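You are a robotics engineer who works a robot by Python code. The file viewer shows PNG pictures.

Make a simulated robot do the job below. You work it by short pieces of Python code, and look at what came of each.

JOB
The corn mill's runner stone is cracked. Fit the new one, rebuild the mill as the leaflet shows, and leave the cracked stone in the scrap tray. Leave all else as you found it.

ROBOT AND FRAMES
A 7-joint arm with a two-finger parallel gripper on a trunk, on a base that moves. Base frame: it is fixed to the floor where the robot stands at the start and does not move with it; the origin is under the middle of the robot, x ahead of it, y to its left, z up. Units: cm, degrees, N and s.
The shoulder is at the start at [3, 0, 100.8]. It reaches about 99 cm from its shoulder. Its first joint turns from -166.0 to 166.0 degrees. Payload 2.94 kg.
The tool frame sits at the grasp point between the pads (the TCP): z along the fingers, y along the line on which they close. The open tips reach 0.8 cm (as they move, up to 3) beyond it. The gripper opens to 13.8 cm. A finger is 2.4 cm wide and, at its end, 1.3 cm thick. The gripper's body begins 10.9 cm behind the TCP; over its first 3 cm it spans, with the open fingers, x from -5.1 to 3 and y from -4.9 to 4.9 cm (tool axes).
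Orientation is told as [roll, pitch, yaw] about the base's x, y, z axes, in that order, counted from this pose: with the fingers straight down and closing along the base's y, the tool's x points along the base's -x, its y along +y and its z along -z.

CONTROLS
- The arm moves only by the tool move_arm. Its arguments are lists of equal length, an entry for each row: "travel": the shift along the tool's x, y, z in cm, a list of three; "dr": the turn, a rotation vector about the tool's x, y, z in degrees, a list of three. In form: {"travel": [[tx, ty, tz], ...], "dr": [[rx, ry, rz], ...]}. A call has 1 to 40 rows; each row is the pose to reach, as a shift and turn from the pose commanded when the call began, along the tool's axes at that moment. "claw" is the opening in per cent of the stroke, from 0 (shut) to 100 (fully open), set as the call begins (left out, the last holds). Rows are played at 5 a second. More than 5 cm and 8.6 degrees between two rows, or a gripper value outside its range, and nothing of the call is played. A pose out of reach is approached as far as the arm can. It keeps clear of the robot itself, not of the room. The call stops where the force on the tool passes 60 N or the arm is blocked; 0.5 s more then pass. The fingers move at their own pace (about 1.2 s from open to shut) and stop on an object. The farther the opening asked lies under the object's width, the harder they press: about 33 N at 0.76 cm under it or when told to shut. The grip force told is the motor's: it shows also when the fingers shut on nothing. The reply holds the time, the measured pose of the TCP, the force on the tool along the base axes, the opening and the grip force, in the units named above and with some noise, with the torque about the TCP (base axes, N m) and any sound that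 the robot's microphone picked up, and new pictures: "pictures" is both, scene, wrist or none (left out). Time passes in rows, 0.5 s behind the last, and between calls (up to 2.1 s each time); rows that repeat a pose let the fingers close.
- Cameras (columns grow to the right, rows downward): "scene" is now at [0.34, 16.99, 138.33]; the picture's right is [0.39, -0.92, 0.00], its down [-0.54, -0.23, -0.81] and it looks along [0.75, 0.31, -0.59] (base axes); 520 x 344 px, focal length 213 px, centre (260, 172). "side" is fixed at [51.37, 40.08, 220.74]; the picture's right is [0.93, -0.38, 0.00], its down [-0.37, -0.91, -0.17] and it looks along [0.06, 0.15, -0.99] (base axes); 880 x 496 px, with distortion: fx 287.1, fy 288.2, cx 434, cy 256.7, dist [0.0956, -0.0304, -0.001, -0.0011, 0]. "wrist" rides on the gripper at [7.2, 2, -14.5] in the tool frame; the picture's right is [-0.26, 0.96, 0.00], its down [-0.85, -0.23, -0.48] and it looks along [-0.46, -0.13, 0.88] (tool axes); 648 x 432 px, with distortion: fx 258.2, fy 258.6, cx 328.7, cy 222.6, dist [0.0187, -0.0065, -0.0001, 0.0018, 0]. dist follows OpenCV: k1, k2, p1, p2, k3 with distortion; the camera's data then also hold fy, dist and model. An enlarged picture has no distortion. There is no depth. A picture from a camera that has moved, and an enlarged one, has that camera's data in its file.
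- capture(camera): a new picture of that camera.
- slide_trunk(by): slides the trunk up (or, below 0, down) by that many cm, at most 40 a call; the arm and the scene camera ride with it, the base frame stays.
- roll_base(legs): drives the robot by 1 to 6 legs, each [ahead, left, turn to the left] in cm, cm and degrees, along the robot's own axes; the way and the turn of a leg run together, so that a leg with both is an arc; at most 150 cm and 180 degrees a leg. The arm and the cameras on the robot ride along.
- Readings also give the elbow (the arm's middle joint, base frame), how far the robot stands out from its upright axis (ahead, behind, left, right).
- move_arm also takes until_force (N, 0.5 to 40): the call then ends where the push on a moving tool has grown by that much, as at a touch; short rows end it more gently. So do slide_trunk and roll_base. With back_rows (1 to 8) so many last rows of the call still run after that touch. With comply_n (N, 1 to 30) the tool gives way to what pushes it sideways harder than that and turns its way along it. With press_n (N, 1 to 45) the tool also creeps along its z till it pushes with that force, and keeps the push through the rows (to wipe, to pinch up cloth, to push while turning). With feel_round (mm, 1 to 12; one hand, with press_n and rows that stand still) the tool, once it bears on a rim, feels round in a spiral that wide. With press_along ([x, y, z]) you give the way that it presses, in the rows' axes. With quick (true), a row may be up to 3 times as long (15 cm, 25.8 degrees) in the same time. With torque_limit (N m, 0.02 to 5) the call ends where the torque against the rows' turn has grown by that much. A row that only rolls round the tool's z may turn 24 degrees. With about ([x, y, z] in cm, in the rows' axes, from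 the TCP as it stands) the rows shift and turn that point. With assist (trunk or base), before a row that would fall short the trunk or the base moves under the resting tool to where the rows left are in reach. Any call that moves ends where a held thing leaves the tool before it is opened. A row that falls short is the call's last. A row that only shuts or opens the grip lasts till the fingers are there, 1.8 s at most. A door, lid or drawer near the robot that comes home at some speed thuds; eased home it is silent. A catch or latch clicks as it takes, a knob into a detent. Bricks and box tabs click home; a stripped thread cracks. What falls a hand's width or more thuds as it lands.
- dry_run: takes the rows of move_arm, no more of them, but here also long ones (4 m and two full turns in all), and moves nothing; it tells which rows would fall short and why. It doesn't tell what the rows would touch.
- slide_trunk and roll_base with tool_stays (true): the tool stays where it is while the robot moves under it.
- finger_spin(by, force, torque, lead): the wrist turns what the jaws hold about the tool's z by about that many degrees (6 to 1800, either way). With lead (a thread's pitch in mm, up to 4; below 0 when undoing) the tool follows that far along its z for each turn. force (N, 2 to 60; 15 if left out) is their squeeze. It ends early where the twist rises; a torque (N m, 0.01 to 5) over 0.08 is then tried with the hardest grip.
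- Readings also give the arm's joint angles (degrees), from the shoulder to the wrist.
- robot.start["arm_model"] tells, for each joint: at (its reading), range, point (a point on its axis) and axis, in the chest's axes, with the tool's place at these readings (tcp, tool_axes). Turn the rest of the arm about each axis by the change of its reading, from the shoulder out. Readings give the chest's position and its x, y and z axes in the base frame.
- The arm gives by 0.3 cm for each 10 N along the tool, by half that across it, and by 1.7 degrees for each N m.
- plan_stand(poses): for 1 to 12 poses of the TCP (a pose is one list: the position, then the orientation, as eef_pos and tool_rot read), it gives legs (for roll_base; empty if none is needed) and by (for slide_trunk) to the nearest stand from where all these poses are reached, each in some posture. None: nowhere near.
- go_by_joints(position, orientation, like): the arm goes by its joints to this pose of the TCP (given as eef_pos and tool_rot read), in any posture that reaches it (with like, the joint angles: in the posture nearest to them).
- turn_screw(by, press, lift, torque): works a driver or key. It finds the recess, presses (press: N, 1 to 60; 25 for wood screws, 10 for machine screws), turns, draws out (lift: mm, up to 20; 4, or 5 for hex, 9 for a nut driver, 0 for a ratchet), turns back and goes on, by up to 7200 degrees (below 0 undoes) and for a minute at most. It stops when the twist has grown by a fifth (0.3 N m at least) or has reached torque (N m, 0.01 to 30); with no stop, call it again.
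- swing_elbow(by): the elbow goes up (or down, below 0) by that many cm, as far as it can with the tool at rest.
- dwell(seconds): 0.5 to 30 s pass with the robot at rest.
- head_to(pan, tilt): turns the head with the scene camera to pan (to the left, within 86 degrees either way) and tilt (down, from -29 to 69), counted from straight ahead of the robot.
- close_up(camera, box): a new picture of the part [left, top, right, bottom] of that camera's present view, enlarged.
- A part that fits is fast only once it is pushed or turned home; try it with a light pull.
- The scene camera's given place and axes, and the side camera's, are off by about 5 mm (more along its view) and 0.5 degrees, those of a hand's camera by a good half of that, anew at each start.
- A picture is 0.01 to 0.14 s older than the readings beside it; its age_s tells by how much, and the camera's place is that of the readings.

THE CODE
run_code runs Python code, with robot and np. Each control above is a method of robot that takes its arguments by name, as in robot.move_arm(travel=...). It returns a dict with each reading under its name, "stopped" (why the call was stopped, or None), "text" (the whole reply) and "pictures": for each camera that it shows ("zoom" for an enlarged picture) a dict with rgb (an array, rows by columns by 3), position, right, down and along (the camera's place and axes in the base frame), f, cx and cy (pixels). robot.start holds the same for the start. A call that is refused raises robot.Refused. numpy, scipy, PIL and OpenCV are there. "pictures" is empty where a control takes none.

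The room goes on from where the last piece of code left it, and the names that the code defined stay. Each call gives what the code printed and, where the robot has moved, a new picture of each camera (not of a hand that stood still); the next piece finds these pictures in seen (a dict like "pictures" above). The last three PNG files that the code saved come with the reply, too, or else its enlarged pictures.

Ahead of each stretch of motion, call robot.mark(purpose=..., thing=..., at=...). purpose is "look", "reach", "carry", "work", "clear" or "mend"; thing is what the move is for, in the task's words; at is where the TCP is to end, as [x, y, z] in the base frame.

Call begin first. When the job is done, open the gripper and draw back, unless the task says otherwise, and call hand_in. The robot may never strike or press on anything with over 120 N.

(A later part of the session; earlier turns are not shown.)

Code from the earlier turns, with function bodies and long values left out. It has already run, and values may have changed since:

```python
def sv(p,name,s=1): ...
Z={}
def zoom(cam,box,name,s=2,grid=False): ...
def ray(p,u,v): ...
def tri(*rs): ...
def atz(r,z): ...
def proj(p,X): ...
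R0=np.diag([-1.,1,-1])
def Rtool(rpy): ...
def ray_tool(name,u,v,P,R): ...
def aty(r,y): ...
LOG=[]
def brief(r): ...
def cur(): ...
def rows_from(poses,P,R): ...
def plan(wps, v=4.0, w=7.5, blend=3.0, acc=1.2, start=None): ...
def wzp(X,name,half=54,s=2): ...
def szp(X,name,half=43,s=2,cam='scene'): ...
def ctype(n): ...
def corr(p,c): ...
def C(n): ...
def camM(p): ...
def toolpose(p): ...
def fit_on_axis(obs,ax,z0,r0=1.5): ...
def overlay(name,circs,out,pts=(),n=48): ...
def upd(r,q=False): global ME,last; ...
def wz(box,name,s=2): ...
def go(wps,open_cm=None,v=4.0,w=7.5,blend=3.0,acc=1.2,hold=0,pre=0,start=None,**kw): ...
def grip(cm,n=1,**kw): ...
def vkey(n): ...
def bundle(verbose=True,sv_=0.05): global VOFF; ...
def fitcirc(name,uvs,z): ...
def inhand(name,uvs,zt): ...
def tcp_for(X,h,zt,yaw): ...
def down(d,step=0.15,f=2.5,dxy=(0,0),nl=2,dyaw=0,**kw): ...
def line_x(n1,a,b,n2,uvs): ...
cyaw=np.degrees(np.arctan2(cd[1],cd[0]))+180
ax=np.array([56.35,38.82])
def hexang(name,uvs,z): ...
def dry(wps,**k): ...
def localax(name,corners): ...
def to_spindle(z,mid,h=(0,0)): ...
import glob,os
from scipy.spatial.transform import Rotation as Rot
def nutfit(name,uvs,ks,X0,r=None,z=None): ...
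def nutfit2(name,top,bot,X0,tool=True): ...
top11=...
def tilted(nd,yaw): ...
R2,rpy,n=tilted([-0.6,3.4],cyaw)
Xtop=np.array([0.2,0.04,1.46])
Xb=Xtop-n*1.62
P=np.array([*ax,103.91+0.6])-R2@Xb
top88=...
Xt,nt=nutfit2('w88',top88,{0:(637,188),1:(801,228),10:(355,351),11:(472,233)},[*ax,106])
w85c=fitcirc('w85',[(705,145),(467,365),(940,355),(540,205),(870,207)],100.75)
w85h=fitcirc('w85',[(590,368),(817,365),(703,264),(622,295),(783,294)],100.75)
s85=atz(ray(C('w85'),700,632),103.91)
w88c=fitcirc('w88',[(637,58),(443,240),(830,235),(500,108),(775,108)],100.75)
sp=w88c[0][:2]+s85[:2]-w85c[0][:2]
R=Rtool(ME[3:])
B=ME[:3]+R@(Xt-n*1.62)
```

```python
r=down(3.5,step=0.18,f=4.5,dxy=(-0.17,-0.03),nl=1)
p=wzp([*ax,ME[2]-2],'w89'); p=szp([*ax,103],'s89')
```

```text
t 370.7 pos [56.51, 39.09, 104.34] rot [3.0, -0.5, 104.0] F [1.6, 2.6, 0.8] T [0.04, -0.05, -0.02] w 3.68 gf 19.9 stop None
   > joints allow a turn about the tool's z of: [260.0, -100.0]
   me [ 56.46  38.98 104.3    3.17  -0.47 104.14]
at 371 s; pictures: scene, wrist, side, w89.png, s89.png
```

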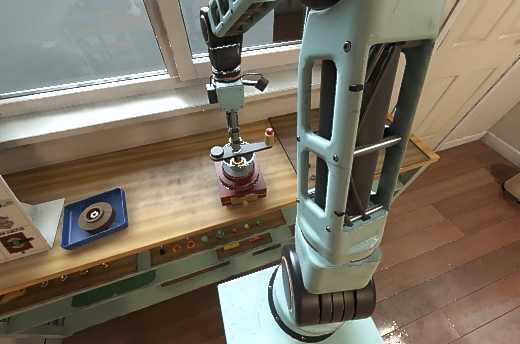

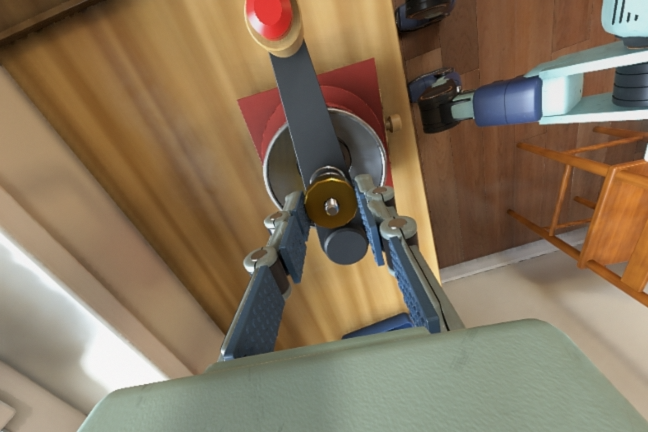

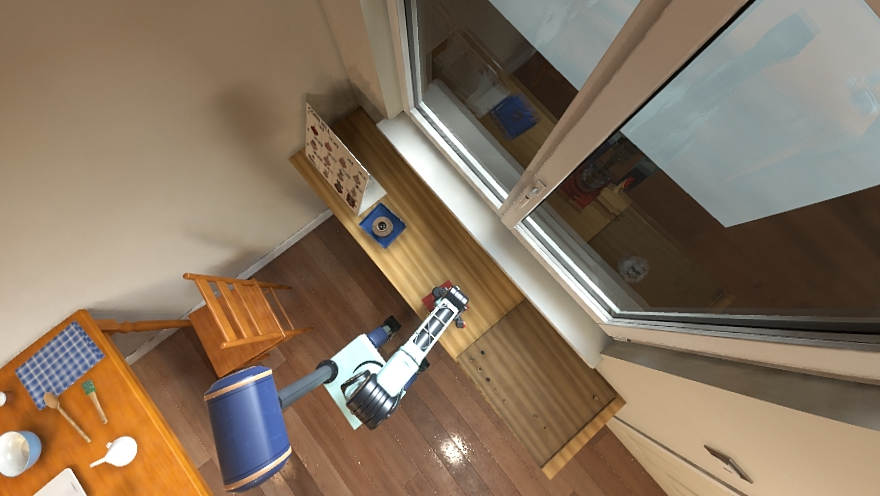

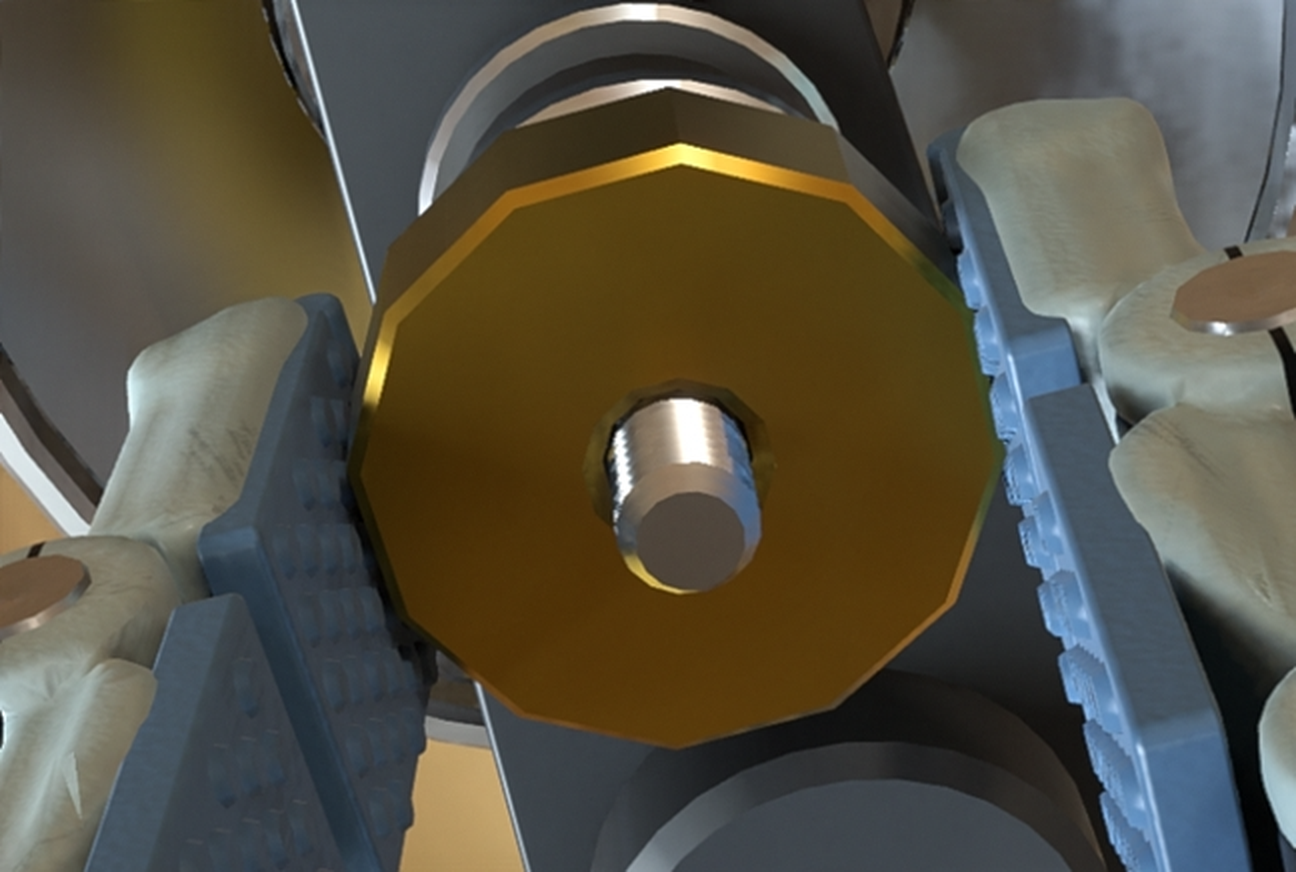

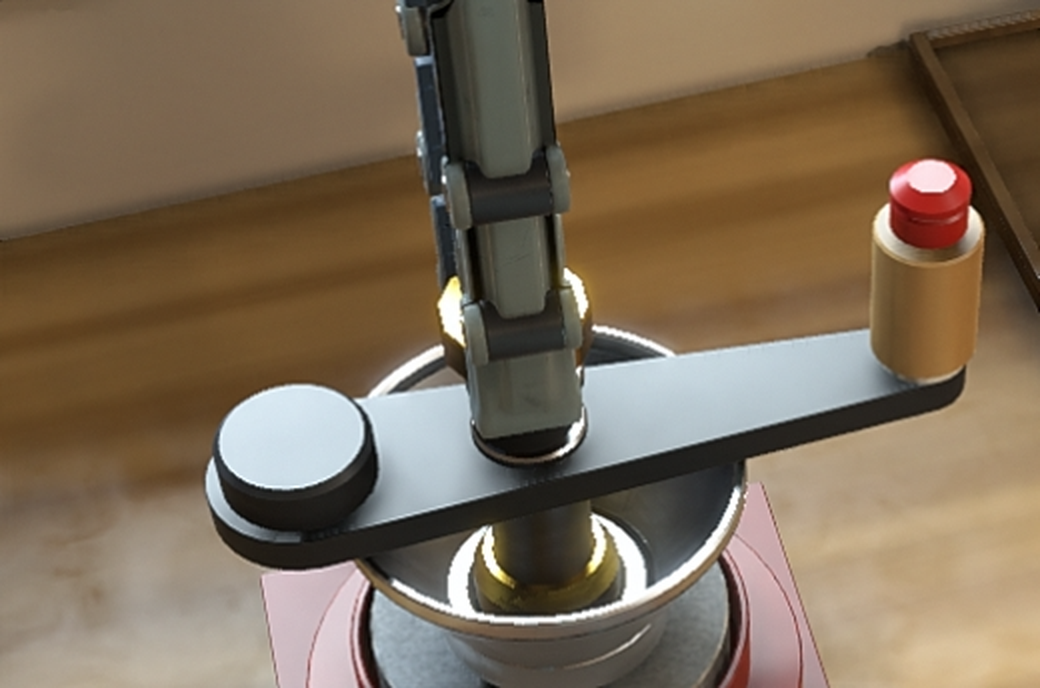

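```python
top89=dict(enumerate([(679,143),(851,184),(972,301),(1006,456),(955,603),(837,707),(678,749),(521,717),(398,620),(349,471),(384,311),(505,191)]))
Xt,nt=nutfit2('w89',top89,{0:(669,87),1:(833,127),10:(387,250),11:(504,132)},[*ax,103])
s=atz(ray(C('w89'),688,541),103.91); print(s)
t=(s[:2]+ax)/2
robot.mark(purpose='work',thing='nut',at=[float(t[0]),float(t[1]),103.8])
r=go([[t[0],t[1],104.35,cyaw]],open_cm=4.7,pre=2,hold=1,w=2.0)
p=wzp([*ax,ME[2]-2],'w90'); p=szp([*ax,103],'s90')
```

```text
w89 X [ 56.39  38.78 102.84] rv [0.14 0.2 ] ang 14.18 H 1.013 res 3.11 | tool X [0.19 0.04 1.47] n(deg) [-0.28  3.01]
[ 56.4   38.76 103.91]
t 372.7 pos [56.41, 38.95, 104.23] rot [0.3, 0.0, 103.9] F [0.2, 0.5, 0.2] T [0.04, 0.01, -0.01] w 4.71 gf 0.0 stop None
   > joints allow a turn about the tool's z of: [260.0, -100.0]
   me [ 56.34  38.95 104.16   0.38   0.05 104.08]
at 373 s; pictures: scene, wrist, side, w90.png, s90.png
```

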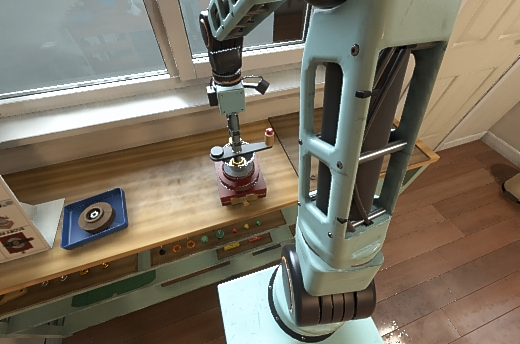

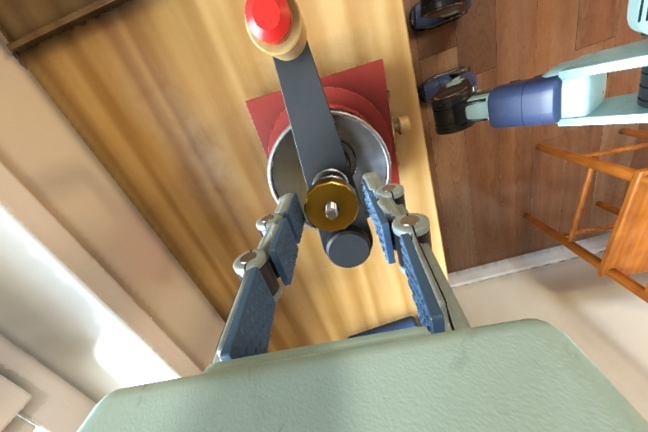

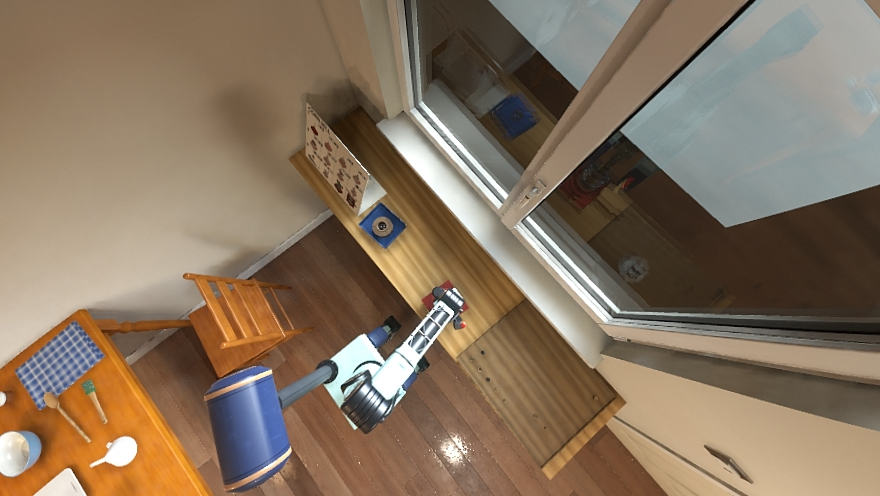

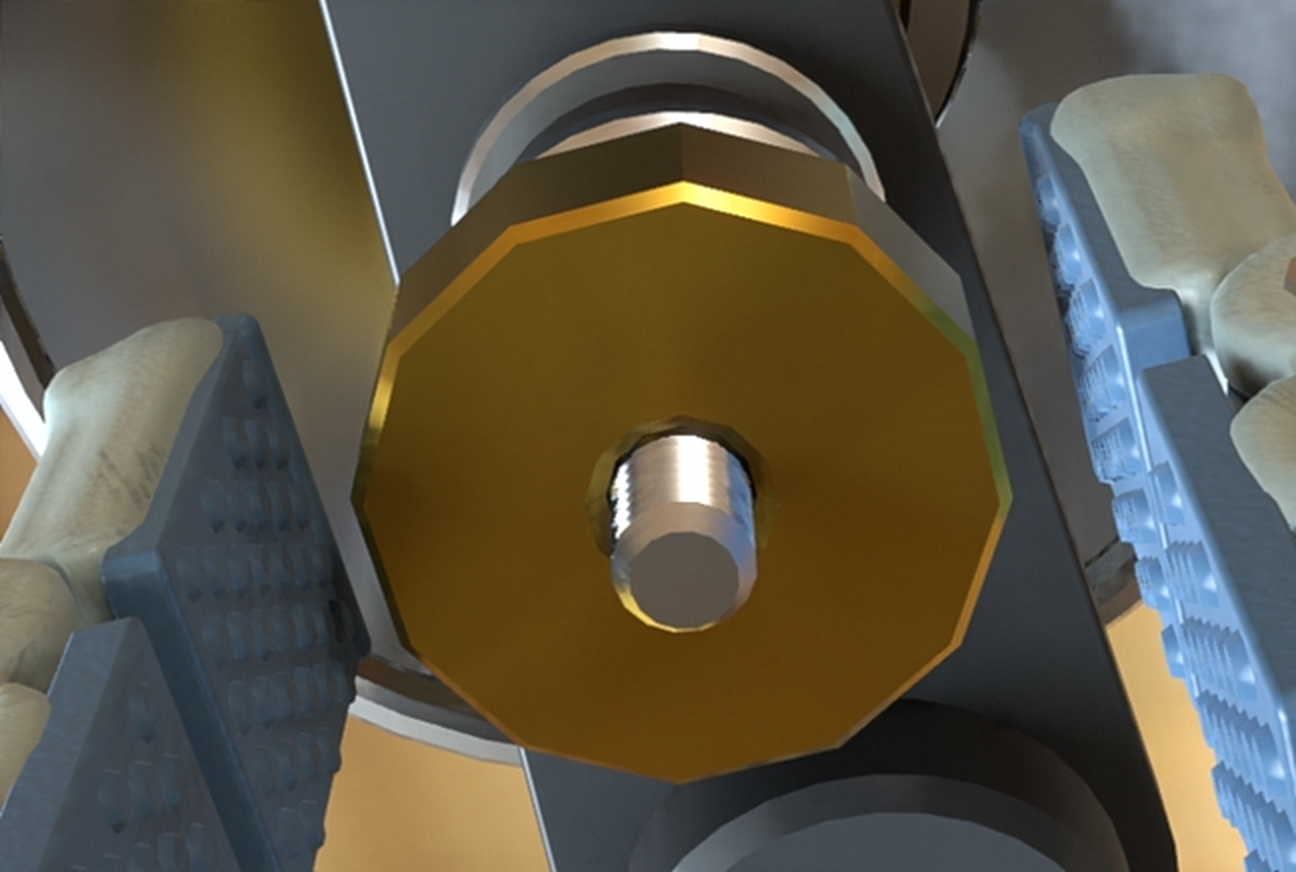

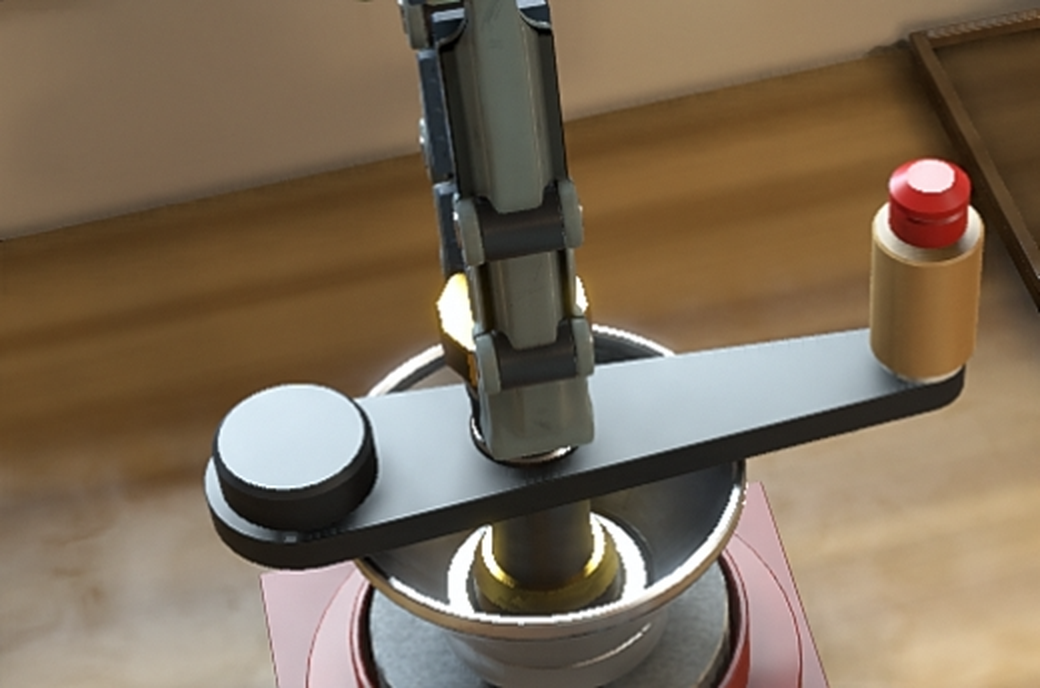

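```python
top90=dict(enumerate([(682,180),(856,226),(977,343),(1014,498),(962,645),(839,749),(680,785),(523,749),(402,649),(351,497),(387,344),(508,227)]))
Xt,nt=nutfit2('w90',top90,{0:(681,122),1:(846,165),2:(961,278),10:(402,277),11:(517,165)},[*ax,103])
s=atz(ray(C('w90'),684,580),103.91); print(s,Rtool(ME[3:]).T@(s-ME[:3]))
from PIL import Image
names=['s1','s2','s3','s4','s5','s6','s7','sC','a','b','c','t1']
W=Image.new('RGB',(4*400,3*270))
for i,nm in enumerate(names): W.paste(Image.open(nm+'.png').convert('RGB').resize((400,270)),((i%4)*400,(i//4)*270))
W.save('sheet.png')
```

```text
w90 X [ 56.34  38.94 102.83] rv [0.53 0.57] ang 14.12 H 1.034 res 3.1 | tool X [ 0.01 -0.01  1.33] n(deg) [ 0.7  -0.05]
[ 56.35  38.91 103.91] [0.04 0.01 0.25]
at 373 s; pictures: sheet.png
```

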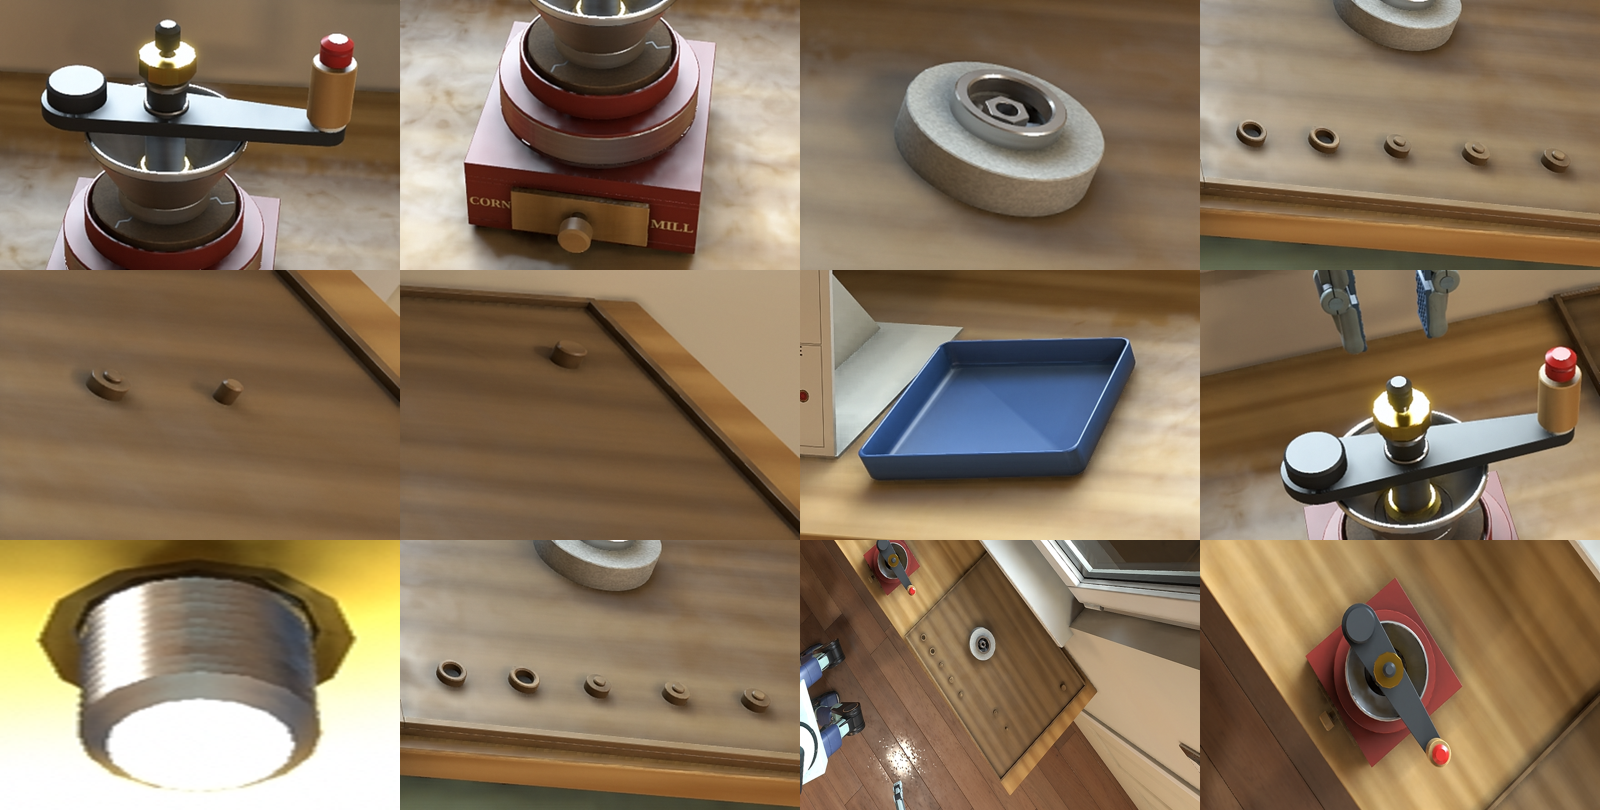

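```python
names=['sA_top','sA_tray','sB_base','sB_top','w0L','w0R','t2','t3','t4','t5','o1','o2']
W=Image.new('RGB',(4*400,3*270))
for i,nm in enumerate(names): W.paste(Image.open(nm+'.png').convert('RGB').resize((400,270)),((i%4)*400,(i//4)*270))
W.save('sheet.png'); print(list(Z.keys())[:40]); print(sorted(os.listdir('.'))[:30])
```

```text
['s1', 's2', 't1', 's3', 's4', 't2', 's5', 's6', 't3', 's7', 't4', 't5', 'w0L', 'w0R', 'sA_top', 'sA_tray', 'w1m', 'w1r', 'w1s', 'sB_top', 'sB_base', 'w2wide', 'w2m', 'sC', 'w2r', 'w2s', 'w2b', 'w3', 's3c', 'w4', 'w5', 's5c', 'w6', 'w6r', 'w6q', 'w7', 'w8', 's8c', 'w9', 's9c']
['.link', '.mark', '.new', '.shown', 'a.png', 'b.png', 'c.png', 'now.json', 'o1.png', 'o2.png', 'pics', 'printed.txt', 's1.png', 's10c.png', 's12.png', 's13.png', 's18.png', 's2.png', 's21.png', 's24.png', 's27.png', 's29.png', 's3.png', 's31.png', 's32.png', 's32m.png', 's34.png', 's36.png', 's38.png', 's3c.png']
at 373 s; pictures: sheet.png
```

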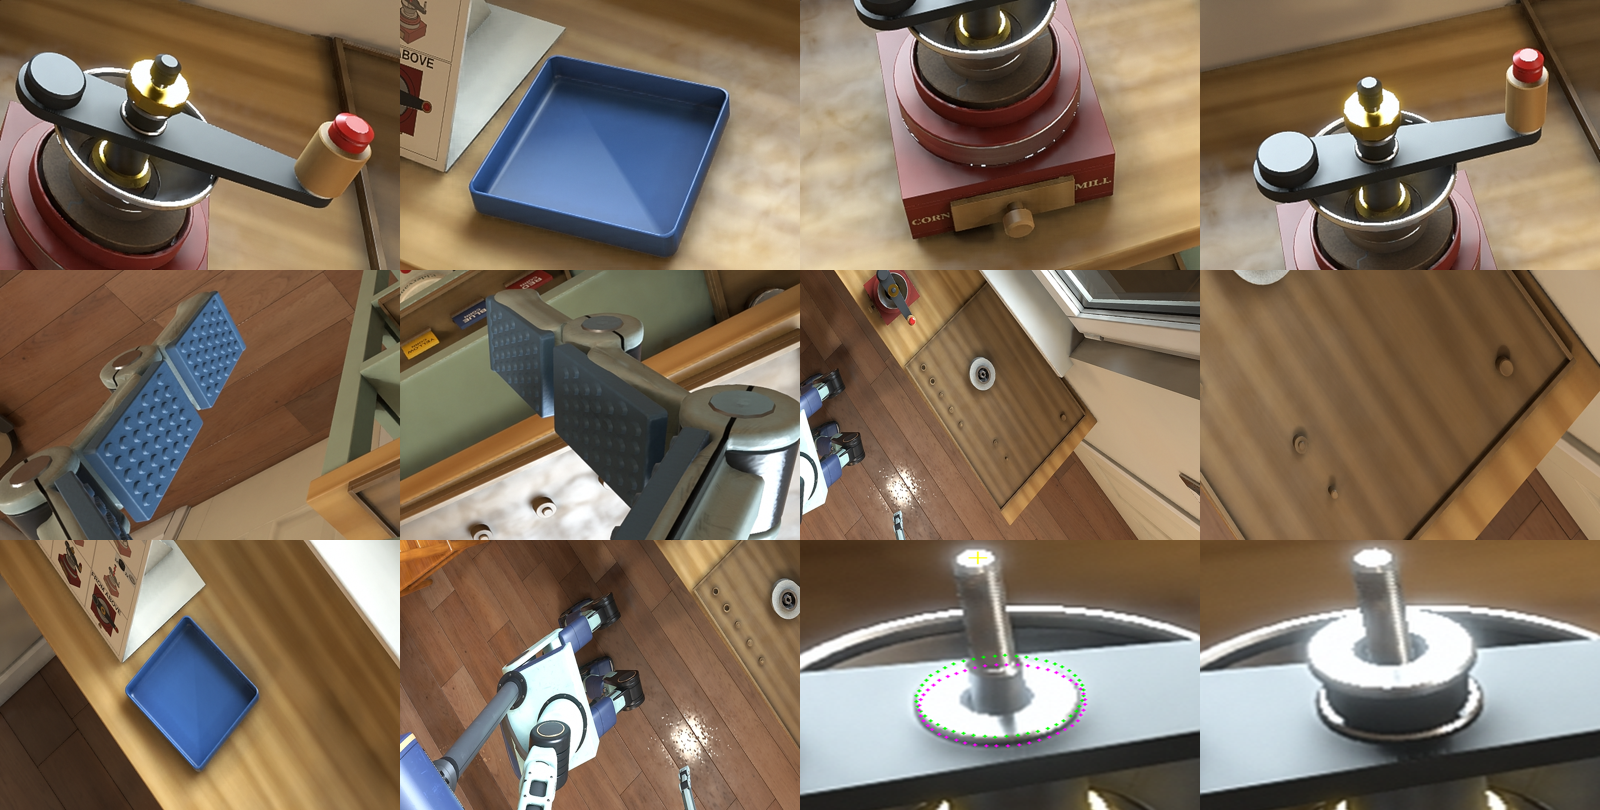

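```python
import cv2
p=robot.close_up(camera='side',box=[230,95,450,219])['pictures']['zoom']; im=p['rgb']; print(im.shape)
sc=im.shape[1]/220
q=np.float32([[306,103],[370,175],[358,215],[304,153]]); q=(q-[230,95])*sc
M=cv2.getPerspectiveTransform(q.astype(np.float32),np.float32([[40,40],[1240,40],[1240,940],[40,940]]))
Image.fromarray(cv2.warpPerspective(im,M,(1280,980),flags=cv2.INTER_CUBIC)).save('leaf.png')
```

```text
(497, 880, 3)
at 373 s; pictures: leaf.png
```

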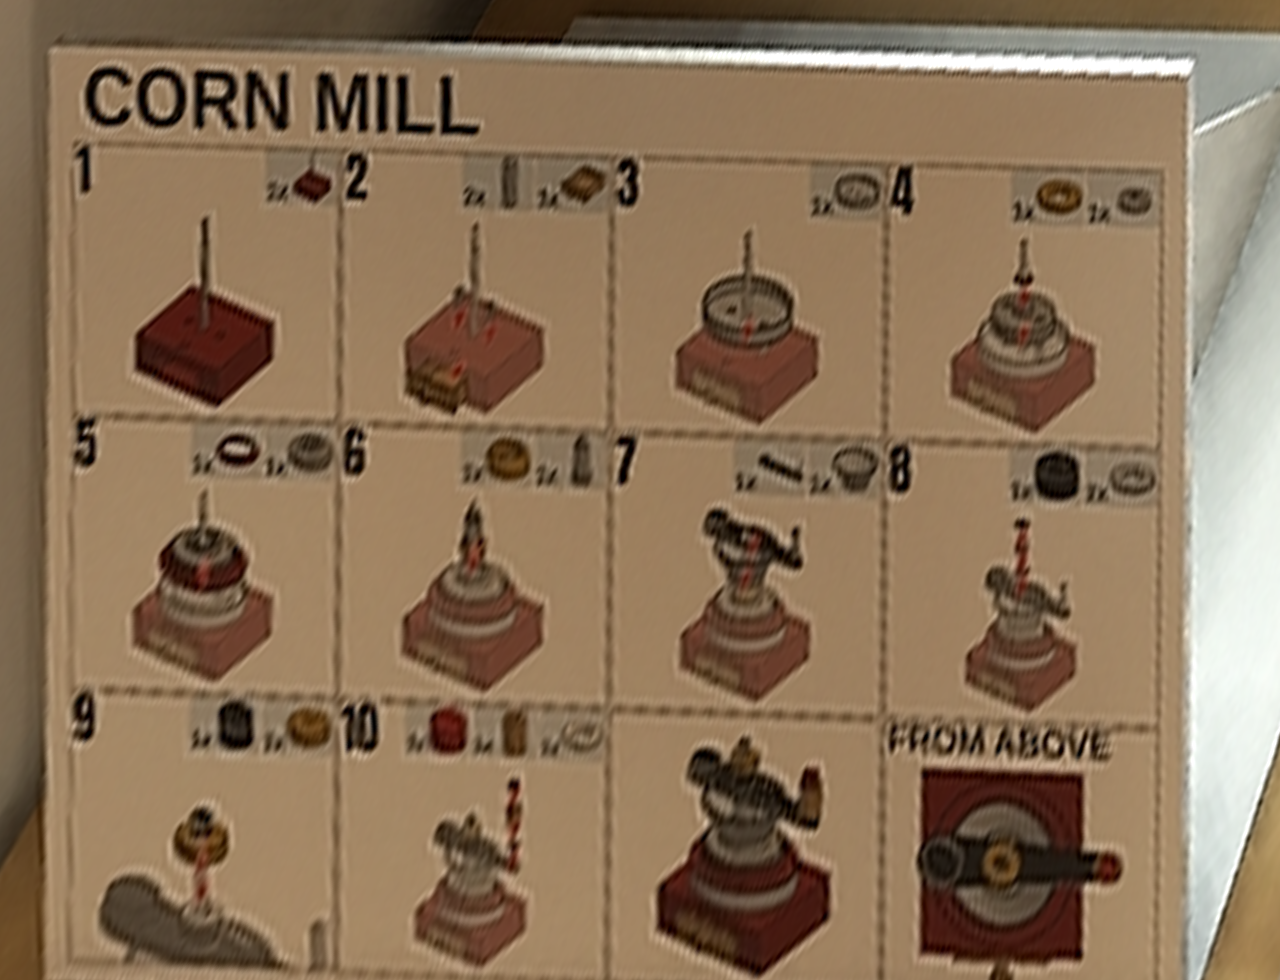

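```python
r=upd(robot.finger_spin(by=720,force=20,torque=0.25,lead=1.25)); print(r['text'])
p=wzp([*ax,102.3],'w91'); p=szp([*ax,103],'s91')
```

```text
t 398.3 pos [56.39, 38.82, 103.85] rot [0.4, 0.5, -76.5] F [-0.2, 0.7, 0.0] T [-0.01, 0.03, -0.03] w 5.49 gf 0.0 stop None
   > mean force: [0.01, -0.4, 0.24]
   > fingers rolled: 720.0
   > strokes: 5
   me [ 56.32  38.85 103.83   0.31   0.7  -76.39]
t: 398.3
eef_pos: [56.39, 38.82, 103.85]
tool_rot: [0.4, 0.5, -76.5]
wrist_force: [-0.2, 0.7, 0.0]
mean force: [0.01, -0.4, 0.24]
wrist_torque: [-0.01, 0.03, -0.03]
gripper_width: 5.49
gripper_force: 0.0
joint angles: [-11.8, 12.6, -7.8, 110.2, 2.7, 56.9, 96.1]
elbow: [27.05, 27.56, 147.2]
trunk travel left (down, up): [-34.8, 10.6]
robot x, y, heading: [13.83, 22.13, 16.8]
stands out: [50.4, 28.3, 28.3, 28.3]
chest position: [14.06, 22.01, 112.72]
chest axes: [[0.9574, 0.2887, 0.0], [-0.2887, 0.9574, 0.0], [0.0, 0.0, 1.0]]
head pan, tilt: [-17.9, 52.0]
fingers rolled: 720.0
strokes: 5
at 398 s; pictures: scene, wrist, side, w91.png, s91.png
```

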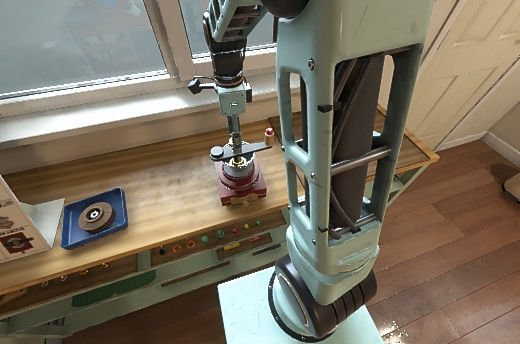

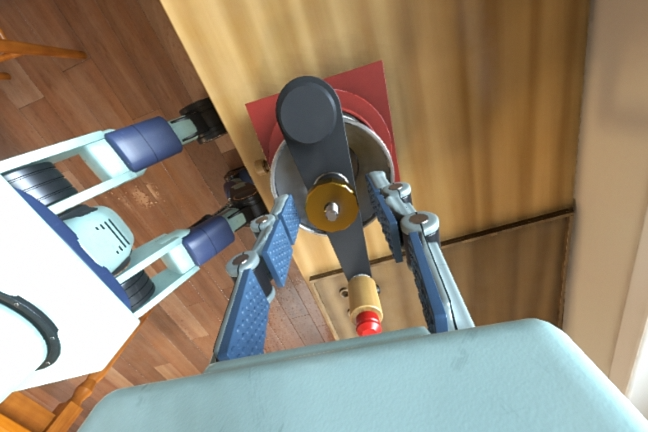

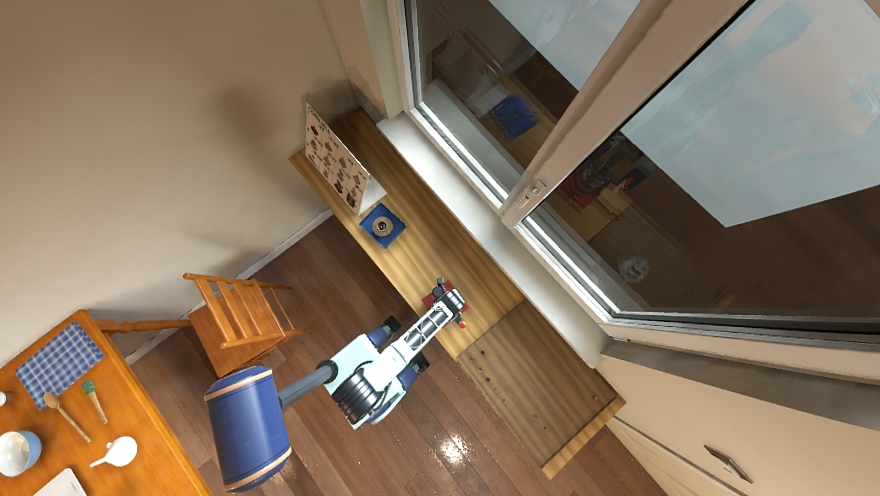

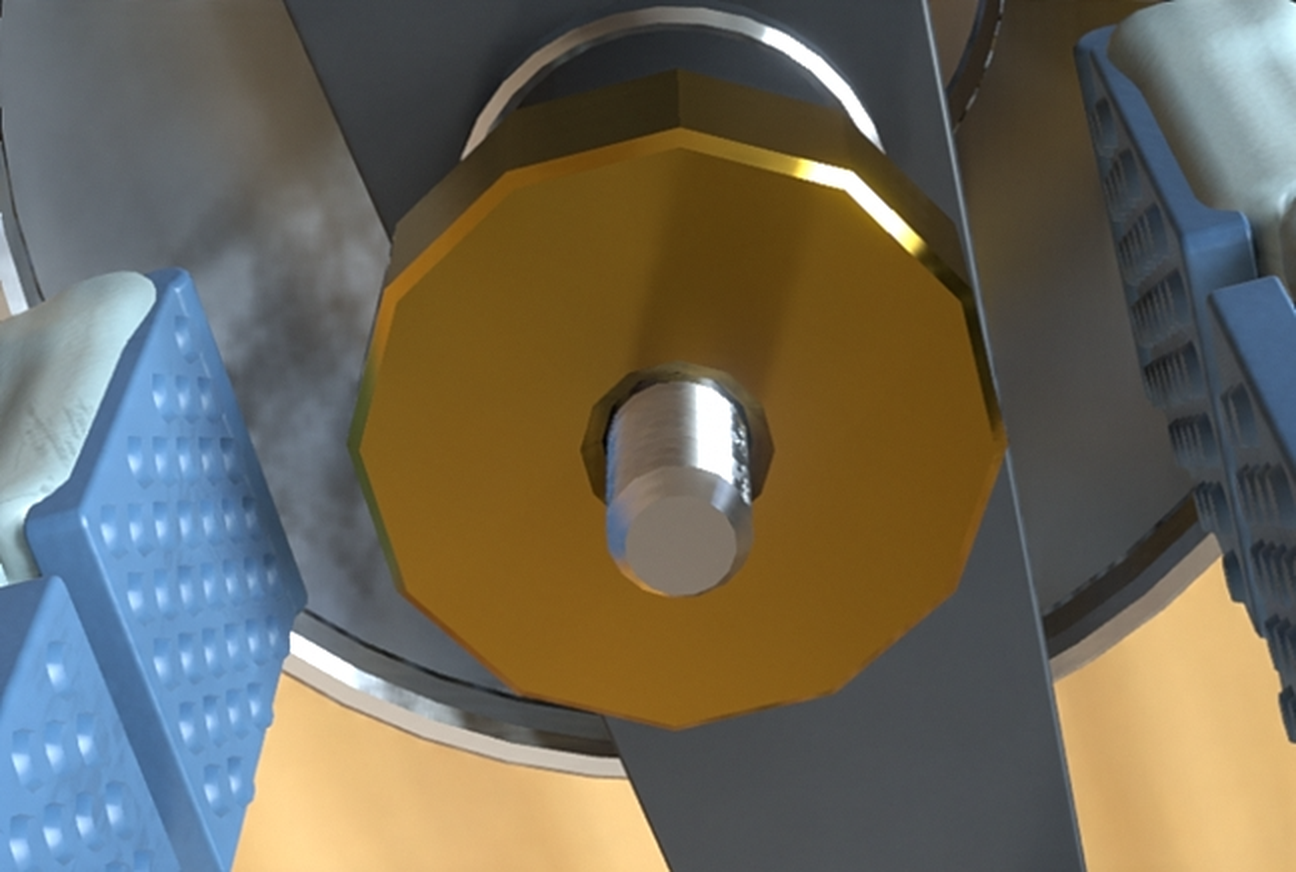

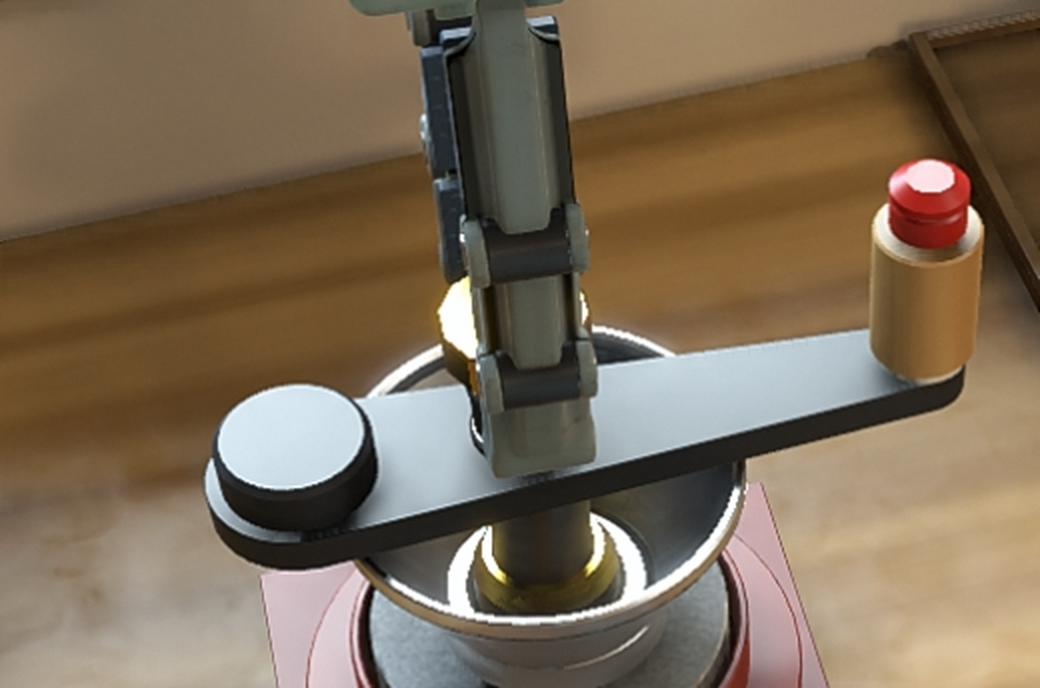

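```python
top91=dict(enumerate([(679,127),(852,170),(972,289),(1007,444),(956,591),(835,695),(675,731),(519,697),(397,596),(347,444),(384,291),(505,173)]))
nutfit2('w91',top91,{0:(678,69),1:(842,111),10:(399,224),11:(514,111)},[*ax,103])
r=upd(robot.finger_spin(by=1300,force=20,torque=0.25,lead=1.25)); print(r['text'])
p=wzp([*ax,102.3],'w92'); p=szp([*ax,103],'s92')
```

```text
w91 X [ 56.33  38.82 102.48] rv [-0.57 -0.09] ang 13.57 H 1.06 res 3.5 | tool X [-0.05 -0.    1.35] n(deg) [1.28 0.35]
t 433.7 pos [56.45, 38.95, 103.76] rot [1.0, 0.1, -33.1] F [-0.4, 0.2, -0.5] T [-0.03, -0.05, 0.03] w 5.49 gf 0.1 stop the twist at the wrist rose to the torque asked for
   > mean force: [0.49, -0.02, -0.04]
   > fingers rolled: 737.0
   > strokes: 6
   > stopped: the twist at the wrist rose to the torque asked for
   me [ 56.38  38.76 103.65   1.01   0.1  -33.02]
t: 433.7
eef_pos: [56.45, 38.95, 103.76]
tool_rot: [1.0, 0.1, -33.1]
wrist_force: [-0.4, 0.2, -0.5]
mean force: [0.49, -0.02, -0.04]
wrist_torque: [-0.03, -0.05, 0.03]
gripper_width: 5.49
gripper_force: 0.1
joint angles: [-8.3, 12.5, -3.9, 110.7, 1.9, 56.1, 53.3]
elbow: [26.89, 27.35, 147.45]
trunk travel left (down, up): [-34.8, 10.6]
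robot x, y, heading: [13.83, 22.13, 16.8]
stands out: [50.9, 28.3, 28.3, 28.3]
chest position: [14.06, 22.01, 112.72]
chest axes: [[0.9574, 0.2887, 0.0], [-0.2887, 0.9574, 0.0], [0.0, 0.0, 1.0]]
head pan, tilt: [-17.9, 52.0]
fingers rolled: 737.0
strokes: 6
stopped: the twist at the wrist rose to the torque asked for
at 434 s; pictures: scene, wrist, side, w92.png, s92.png
```

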